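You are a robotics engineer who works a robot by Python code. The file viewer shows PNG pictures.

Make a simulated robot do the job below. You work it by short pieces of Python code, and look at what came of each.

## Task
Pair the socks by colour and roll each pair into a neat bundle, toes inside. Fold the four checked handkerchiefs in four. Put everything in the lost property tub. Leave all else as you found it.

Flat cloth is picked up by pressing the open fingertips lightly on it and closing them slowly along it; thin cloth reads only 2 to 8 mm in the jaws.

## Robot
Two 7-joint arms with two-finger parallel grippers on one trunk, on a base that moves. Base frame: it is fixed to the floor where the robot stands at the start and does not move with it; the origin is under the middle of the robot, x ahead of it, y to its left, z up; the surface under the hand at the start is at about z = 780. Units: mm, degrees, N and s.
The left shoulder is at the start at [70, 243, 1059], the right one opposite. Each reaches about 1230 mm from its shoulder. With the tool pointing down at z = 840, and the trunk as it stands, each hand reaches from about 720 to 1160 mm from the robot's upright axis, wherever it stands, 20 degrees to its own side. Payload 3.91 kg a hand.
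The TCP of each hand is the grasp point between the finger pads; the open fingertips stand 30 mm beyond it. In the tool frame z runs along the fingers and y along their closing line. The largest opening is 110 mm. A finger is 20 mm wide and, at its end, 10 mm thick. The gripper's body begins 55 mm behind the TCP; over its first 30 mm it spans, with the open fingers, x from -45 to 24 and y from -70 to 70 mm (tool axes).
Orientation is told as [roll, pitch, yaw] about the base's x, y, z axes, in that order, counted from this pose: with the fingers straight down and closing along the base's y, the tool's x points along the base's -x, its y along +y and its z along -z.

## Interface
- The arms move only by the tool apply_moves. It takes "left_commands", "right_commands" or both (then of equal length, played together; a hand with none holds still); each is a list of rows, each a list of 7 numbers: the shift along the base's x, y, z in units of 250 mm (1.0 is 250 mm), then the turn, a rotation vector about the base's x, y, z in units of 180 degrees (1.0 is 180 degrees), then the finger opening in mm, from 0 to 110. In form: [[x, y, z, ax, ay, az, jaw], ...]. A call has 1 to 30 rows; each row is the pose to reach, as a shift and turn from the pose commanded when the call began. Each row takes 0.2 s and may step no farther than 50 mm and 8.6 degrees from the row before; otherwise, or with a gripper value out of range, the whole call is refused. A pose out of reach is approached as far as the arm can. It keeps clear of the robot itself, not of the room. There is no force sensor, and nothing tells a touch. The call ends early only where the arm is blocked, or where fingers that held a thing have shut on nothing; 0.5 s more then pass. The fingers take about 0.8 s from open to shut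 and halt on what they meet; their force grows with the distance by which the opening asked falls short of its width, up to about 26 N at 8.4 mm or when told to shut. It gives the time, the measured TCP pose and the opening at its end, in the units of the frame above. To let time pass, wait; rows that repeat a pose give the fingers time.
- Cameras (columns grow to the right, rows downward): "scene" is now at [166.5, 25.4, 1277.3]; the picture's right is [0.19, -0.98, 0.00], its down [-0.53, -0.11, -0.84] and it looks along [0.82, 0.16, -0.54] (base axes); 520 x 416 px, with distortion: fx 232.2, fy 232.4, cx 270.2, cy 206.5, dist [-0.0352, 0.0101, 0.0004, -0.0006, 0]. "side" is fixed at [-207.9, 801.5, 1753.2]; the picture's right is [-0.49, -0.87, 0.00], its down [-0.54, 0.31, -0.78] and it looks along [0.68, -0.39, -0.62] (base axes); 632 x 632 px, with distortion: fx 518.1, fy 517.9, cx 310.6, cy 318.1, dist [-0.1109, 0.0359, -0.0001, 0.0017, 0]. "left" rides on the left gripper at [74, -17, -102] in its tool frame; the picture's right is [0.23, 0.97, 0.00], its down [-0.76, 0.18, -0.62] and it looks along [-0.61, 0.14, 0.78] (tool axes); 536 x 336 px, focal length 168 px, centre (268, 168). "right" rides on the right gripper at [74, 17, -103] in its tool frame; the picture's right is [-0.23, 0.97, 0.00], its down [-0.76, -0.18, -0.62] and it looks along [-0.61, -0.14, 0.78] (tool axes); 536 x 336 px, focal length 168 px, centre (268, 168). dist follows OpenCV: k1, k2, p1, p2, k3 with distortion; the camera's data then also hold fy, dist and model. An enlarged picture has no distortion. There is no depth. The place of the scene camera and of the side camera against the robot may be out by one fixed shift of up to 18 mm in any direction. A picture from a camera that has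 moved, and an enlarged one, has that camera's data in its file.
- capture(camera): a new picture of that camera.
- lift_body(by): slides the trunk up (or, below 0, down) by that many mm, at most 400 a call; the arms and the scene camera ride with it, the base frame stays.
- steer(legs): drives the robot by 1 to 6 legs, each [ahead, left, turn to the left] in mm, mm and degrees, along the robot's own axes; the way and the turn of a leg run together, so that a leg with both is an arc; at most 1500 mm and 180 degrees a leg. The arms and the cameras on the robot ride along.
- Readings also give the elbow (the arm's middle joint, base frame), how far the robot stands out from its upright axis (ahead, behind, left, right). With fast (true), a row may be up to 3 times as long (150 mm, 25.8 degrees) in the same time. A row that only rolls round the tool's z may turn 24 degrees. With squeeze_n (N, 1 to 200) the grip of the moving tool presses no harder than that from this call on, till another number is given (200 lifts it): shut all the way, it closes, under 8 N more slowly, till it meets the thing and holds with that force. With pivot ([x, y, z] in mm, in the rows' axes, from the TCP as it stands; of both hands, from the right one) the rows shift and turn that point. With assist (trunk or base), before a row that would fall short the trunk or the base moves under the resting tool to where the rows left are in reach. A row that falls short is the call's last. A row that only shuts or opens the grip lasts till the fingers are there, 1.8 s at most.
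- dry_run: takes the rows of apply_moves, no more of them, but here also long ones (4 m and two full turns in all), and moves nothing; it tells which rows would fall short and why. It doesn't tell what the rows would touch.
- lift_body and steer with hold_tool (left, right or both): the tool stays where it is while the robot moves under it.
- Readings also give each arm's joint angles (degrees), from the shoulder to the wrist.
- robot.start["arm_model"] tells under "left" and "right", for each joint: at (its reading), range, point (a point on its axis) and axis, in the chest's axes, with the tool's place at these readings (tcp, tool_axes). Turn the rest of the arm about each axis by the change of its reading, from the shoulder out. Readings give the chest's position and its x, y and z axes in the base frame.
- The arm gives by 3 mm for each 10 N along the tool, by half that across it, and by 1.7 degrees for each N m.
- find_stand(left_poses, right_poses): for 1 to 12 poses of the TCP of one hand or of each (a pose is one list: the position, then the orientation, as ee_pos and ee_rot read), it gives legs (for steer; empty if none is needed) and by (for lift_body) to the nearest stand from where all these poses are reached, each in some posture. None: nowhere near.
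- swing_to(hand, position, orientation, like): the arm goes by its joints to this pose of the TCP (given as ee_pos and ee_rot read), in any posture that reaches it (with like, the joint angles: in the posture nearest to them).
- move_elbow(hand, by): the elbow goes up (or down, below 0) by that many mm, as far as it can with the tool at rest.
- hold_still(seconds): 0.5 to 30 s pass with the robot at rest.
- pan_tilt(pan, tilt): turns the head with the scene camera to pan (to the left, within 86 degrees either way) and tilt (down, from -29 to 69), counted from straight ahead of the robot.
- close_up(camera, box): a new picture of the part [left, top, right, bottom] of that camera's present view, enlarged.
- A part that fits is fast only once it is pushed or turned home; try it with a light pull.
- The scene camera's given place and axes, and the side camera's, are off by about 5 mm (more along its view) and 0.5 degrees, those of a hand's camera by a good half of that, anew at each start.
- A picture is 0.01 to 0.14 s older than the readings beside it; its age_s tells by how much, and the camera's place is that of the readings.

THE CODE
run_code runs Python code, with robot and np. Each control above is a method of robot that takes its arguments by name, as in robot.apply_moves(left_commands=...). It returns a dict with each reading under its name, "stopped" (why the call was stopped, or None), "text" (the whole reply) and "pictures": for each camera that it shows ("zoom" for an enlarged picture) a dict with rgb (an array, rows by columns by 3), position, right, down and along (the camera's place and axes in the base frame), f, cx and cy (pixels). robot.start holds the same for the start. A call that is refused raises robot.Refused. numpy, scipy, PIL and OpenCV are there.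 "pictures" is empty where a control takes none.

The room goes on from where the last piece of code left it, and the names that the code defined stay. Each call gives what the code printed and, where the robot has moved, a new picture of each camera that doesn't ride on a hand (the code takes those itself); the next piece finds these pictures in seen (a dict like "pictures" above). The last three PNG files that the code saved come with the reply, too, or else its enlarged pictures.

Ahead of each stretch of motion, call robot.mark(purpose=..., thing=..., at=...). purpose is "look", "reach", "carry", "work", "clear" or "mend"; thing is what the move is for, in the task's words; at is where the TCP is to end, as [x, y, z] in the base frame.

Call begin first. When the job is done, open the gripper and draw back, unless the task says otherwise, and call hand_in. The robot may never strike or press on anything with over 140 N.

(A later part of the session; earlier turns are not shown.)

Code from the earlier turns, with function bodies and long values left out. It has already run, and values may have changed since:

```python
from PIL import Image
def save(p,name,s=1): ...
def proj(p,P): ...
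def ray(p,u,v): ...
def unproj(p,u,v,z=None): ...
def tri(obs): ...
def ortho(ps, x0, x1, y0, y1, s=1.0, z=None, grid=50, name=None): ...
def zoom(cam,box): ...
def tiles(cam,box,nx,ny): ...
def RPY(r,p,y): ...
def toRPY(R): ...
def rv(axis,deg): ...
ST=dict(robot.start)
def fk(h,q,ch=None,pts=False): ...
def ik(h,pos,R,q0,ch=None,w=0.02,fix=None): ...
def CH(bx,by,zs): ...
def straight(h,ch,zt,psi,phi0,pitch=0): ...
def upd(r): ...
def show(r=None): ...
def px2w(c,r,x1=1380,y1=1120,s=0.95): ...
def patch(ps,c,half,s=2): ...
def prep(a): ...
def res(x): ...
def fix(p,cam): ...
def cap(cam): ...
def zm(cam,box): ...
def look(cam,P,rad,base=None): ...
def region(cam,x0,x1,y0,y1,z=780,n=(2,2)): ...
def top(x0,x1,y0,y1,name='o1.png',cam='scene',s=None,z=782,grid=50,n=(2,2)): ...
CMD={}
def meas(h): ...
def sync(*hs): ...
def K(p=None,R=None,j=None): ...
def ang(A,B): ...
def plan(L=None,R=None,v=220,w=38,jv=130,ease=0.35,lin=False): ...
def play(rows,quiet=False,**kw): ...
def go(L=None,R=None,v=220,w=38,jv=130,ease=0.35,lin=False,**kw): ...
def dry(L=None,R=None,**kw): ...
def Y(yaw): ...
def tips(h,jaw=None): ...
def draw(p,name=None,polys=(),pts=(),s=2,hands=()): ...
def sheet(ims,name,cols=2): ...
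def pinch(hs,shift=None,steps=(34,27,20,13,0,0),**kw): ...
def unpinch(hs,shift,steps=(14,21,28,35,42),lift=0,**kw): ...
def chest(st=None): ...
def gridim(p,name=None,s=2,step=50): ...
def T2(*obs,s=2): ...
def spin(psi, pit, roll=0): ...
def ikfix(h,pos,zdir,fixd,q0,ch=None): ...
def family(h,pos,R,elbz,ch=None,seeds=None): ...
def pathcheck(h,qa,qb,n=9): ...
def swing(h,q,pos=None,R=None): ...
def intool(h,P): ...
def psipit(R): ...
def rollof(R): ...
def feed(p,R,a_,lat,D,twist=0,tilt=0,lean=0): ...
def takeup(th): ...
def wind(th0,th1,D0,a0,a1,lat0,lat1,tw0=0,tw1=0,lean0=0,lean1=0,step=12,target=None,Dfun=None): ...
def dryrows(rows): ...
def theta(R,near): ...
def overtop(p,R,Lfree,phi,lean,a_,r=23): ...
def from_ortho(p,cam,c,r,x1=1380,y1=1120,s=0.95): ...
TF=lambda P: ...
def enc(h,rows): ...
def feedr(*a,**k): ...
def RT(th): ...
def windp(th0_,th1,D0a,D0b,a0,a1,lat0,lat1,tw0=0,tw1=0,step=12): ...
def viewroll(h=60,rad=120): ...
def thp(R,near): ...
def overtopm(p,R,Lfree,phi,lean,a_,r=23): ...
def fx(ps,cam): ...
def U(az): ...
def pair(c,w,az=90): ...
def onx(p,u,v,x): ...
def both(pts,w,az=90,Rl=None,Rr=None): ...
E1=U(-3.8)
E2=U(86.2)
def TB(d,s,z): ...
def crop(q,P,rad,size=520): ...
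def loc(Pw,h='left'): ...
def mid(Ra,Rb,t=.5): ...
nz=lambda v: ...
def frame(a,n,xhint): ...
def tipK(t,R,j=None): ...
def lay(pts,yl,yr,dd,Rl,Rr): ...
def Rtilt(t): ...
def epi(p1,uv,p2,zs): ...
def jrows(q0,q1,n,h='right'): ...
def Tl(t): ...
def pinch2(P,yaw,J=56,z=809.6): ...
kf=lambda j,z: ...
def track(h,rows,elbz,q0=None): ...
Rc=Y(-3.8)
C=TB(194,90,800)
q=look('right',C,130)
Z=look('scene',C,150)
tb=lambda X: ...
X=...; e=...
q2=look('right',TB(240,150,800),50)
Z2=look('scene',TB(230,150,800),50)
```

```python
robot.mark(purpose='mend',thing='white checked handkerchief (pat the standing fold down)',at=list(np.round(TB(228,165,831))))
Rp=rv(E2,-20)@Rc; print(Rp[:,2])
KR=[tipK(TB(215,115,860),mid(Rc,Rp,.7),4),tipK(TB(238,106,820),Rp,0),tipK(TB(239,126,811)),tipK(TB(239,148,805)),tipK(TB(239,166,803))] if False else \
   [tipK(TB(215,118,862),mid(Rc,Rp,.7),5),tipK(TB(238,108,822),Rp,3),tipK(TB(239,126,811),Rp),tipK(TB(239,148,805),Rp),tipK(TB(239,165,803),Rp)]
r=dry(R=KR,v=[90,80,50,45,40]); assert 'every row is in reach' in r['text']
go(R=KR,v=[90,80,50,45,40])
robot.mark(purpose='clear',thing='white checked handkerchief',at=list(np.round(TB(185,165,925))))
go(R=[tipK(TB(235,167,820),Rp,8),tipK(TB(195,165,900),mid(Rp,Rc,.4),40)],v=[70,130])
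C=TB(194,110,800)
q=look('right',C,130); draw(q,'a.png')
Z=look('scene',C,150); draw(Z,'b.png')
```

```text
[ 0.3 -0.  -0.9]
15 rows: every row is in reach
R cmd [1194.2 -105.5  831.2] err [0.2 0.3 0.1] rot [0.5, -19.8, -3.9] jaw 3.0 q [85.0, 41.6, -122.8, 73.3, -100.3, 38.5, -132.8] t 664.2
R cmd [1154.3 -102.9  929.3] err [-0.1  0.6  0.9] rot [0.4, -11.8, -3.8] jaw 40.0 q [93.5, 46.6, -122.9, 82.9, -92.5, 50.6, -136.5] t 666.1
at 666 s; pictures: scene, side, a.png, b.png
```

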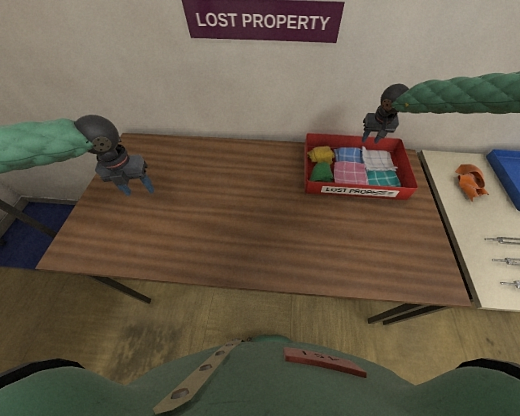

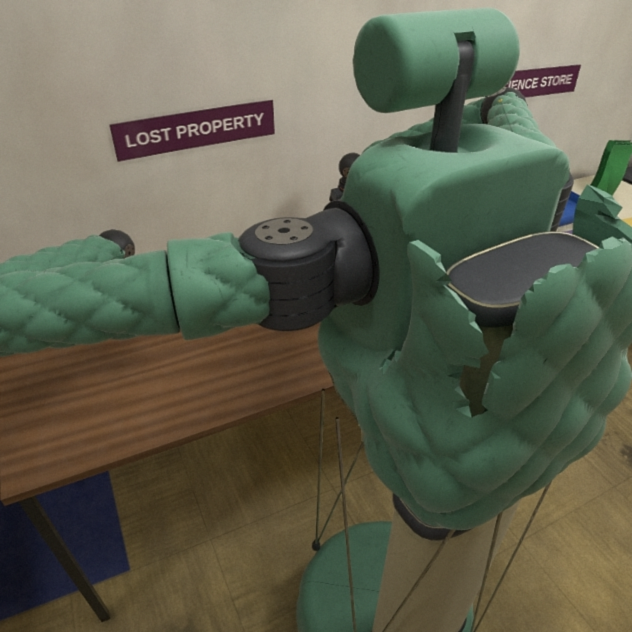

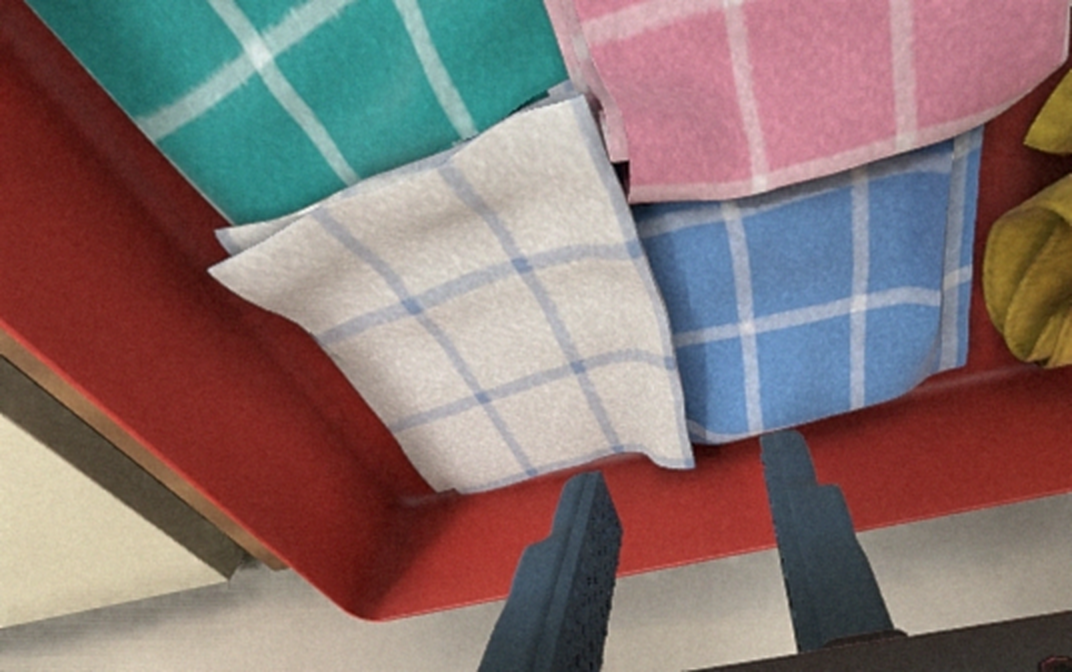

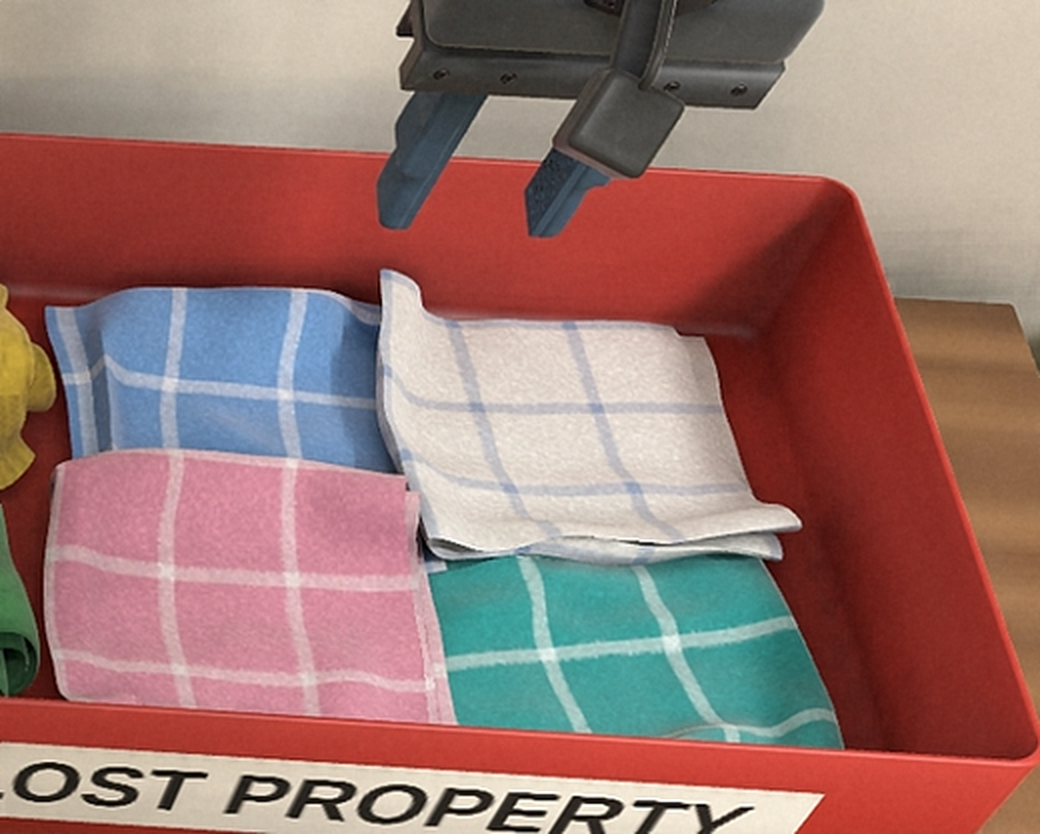

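```python
for a,b in [((694,467),(381,270)),((672,362),(383,370)),((583,95),(424,530))]:
    X,e=T2((q,*a),(Z,*b)); print(tb(X),e)
robot.mark(purpose='clear',thing='lost property tub',at=[880,-130,1030])
go(R=[K([1070,-112,1000],mid(CMD['right'][1],Y(-20),.4),55),K([880,-130,1030],Y(-20),70)],v=200)
ps=top(930,1300,-330,190,name='o1.png',z=790,grid=0)
q=look('right',TB(140,200,790),260); draw(q,'a.png')
print(ST['left_gripper_width'],ST['right_gripper_width'])
```

```text
[261.4 156.1 814.1] [0.3 0.3]
[214.5 158.9 805.9] [0.2 0.2]
[127.7 156.8 810.7] [1.2 1.2]
R cmd [ 880. -130. 1030.] err [-0.4  0.1  0.1] rot [0.1, 0.2, -20.2] jaw 68.1 q [104.6, 72.0, -123.4, 119.3, -95.8, 70.6, -112.2] t 669.1
59.9 68.1
at 669 s; pictures: scene, side, o1.png, a.png
```

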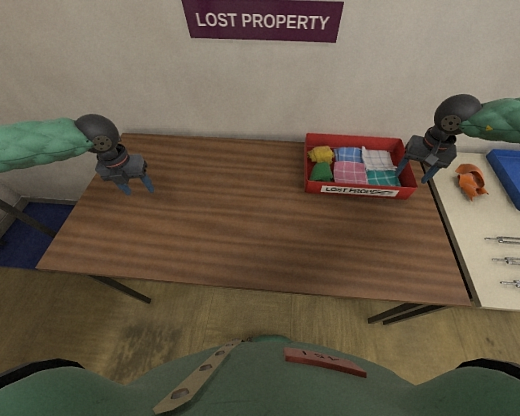

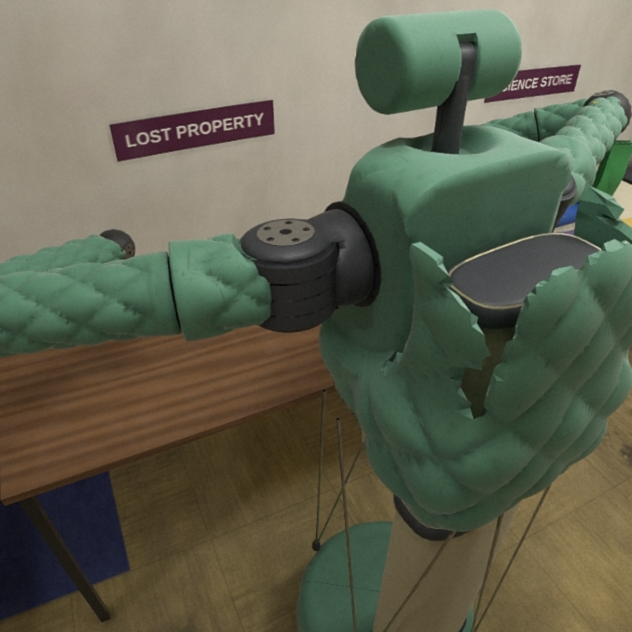

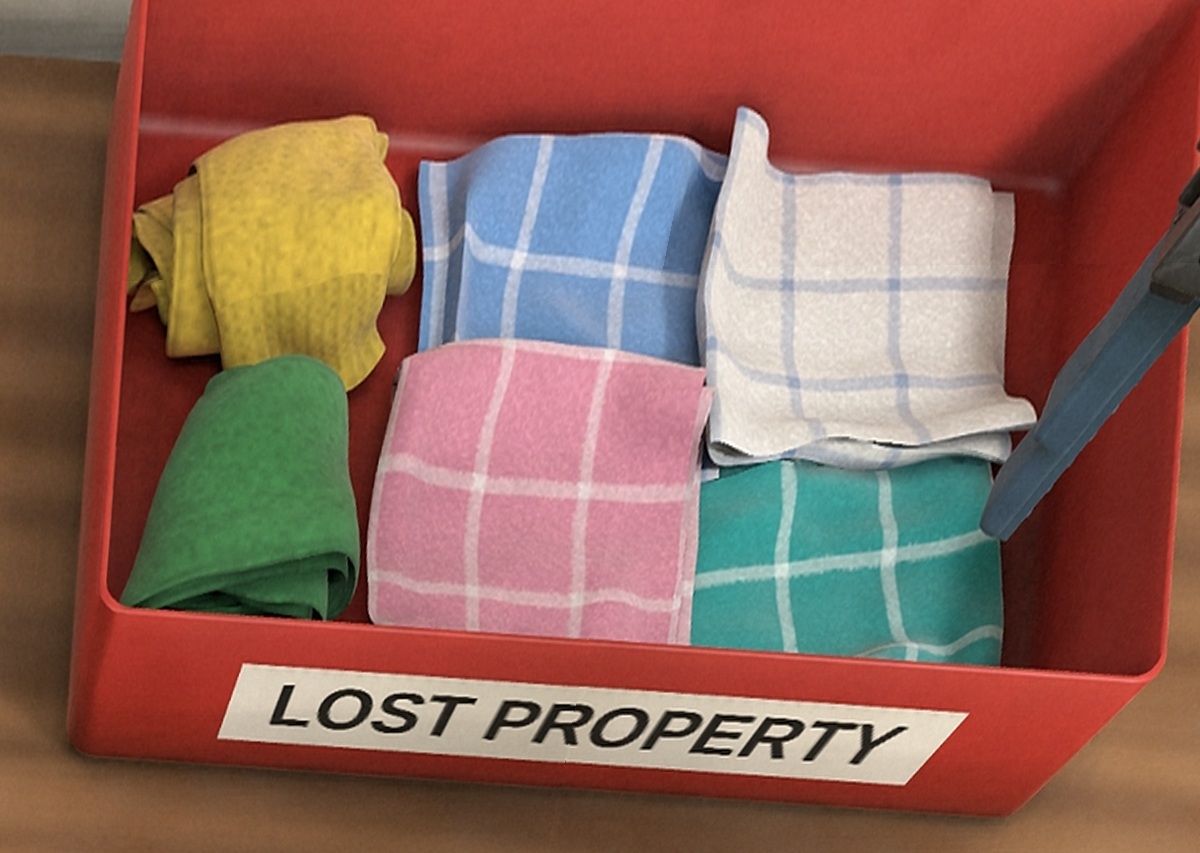

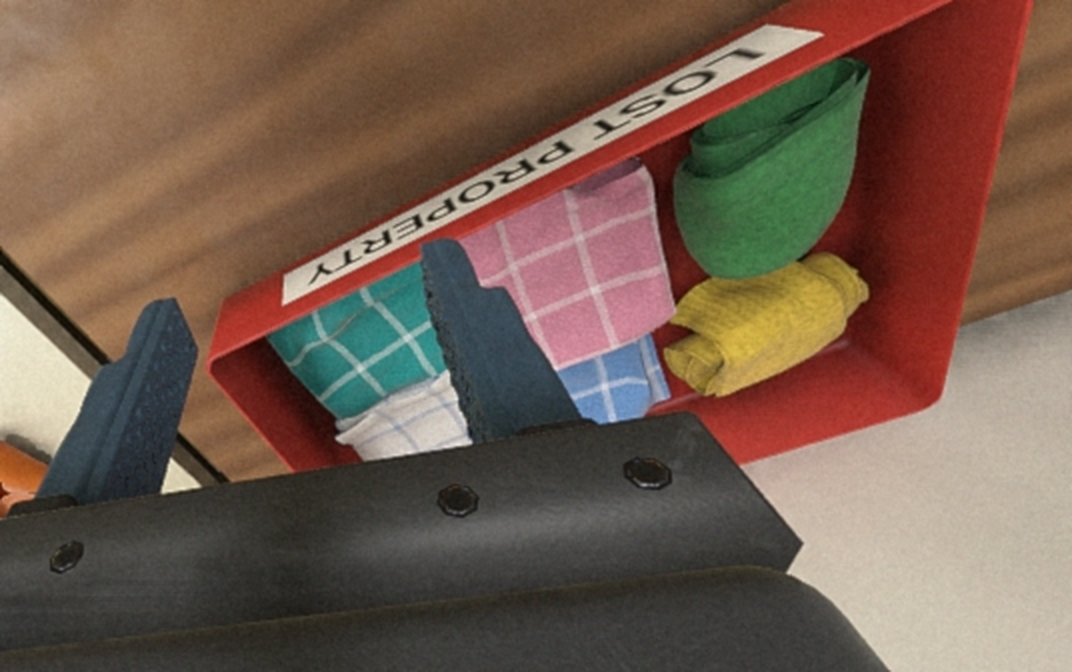

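```python
st=robot.start['pictures']
sheet([Image.fromarray(st['scene']['rgb']).resize((780,624)),Image.fromarray(st['side']['rgb'])],'a.png')
s0=fix(st['scene'],'scene') 
im0,_=ortho([s0],900,1320,-350,220,s=1.4,z=860,grid=50)
im1,_=ortho([cap('scene')],900,1320,-350,220,s=1.4,z=860,grid=50)
sheet([im0,im1],'b.png')
Zo=zm('scene',[420,130,520,210]); draw(Zo,'c.png',s=1.5)
```

```text
at 669 s; pictures: a.png, b.png, c.png
```

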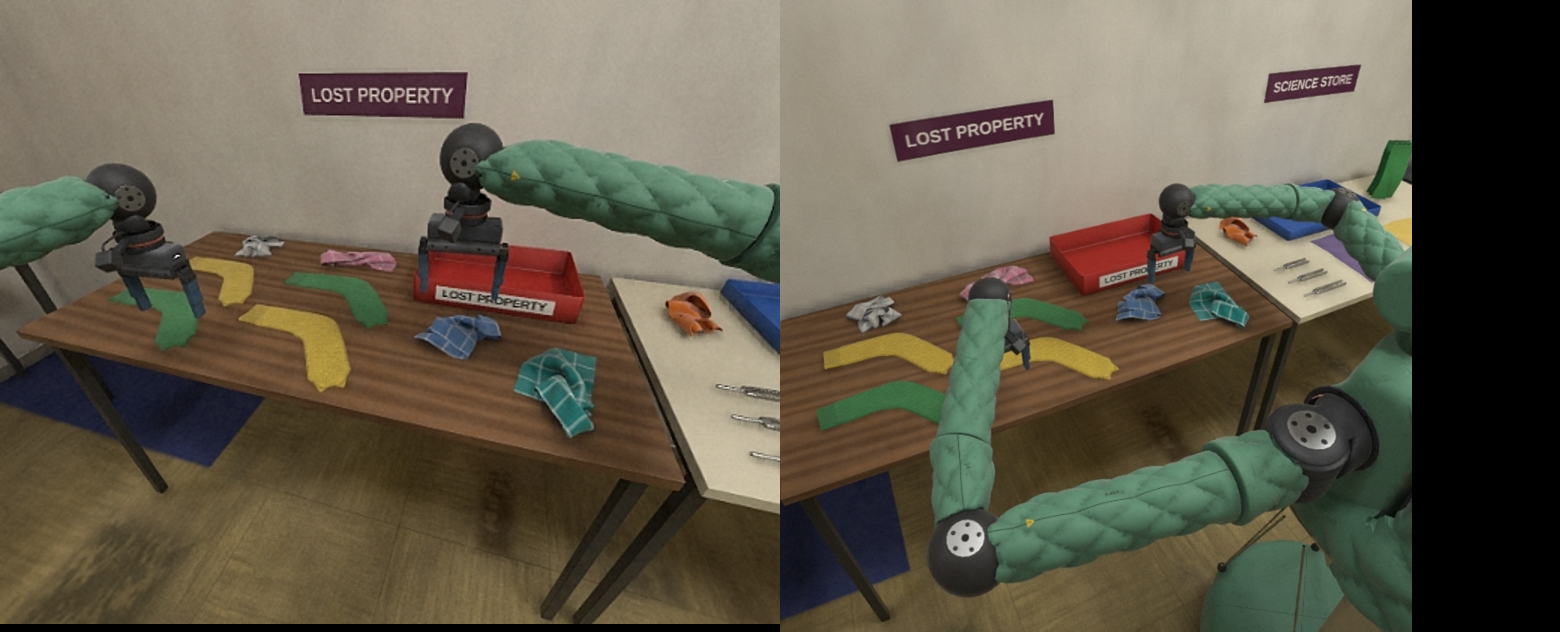

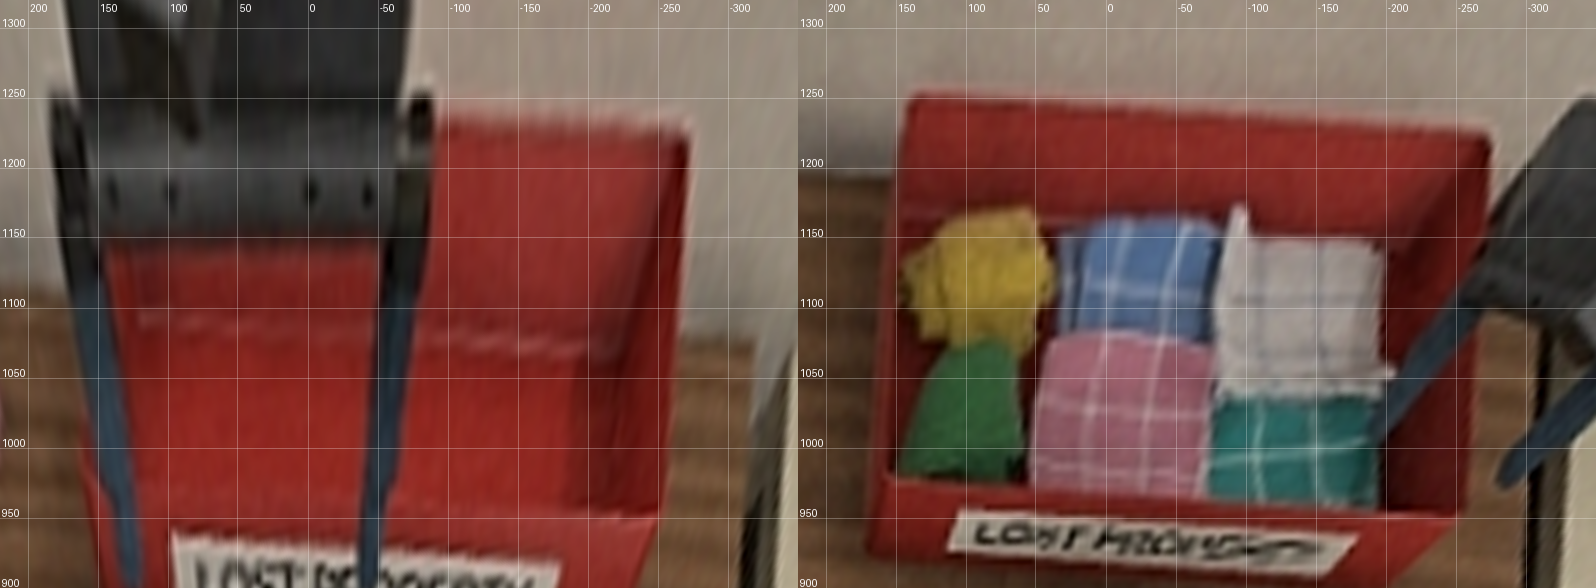

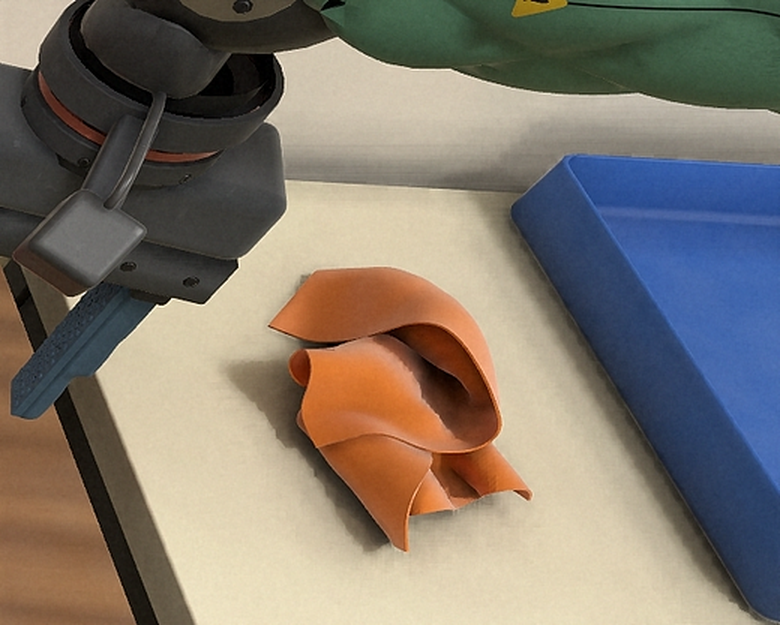

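Request:
hand_in()

```text
Handed in.
```

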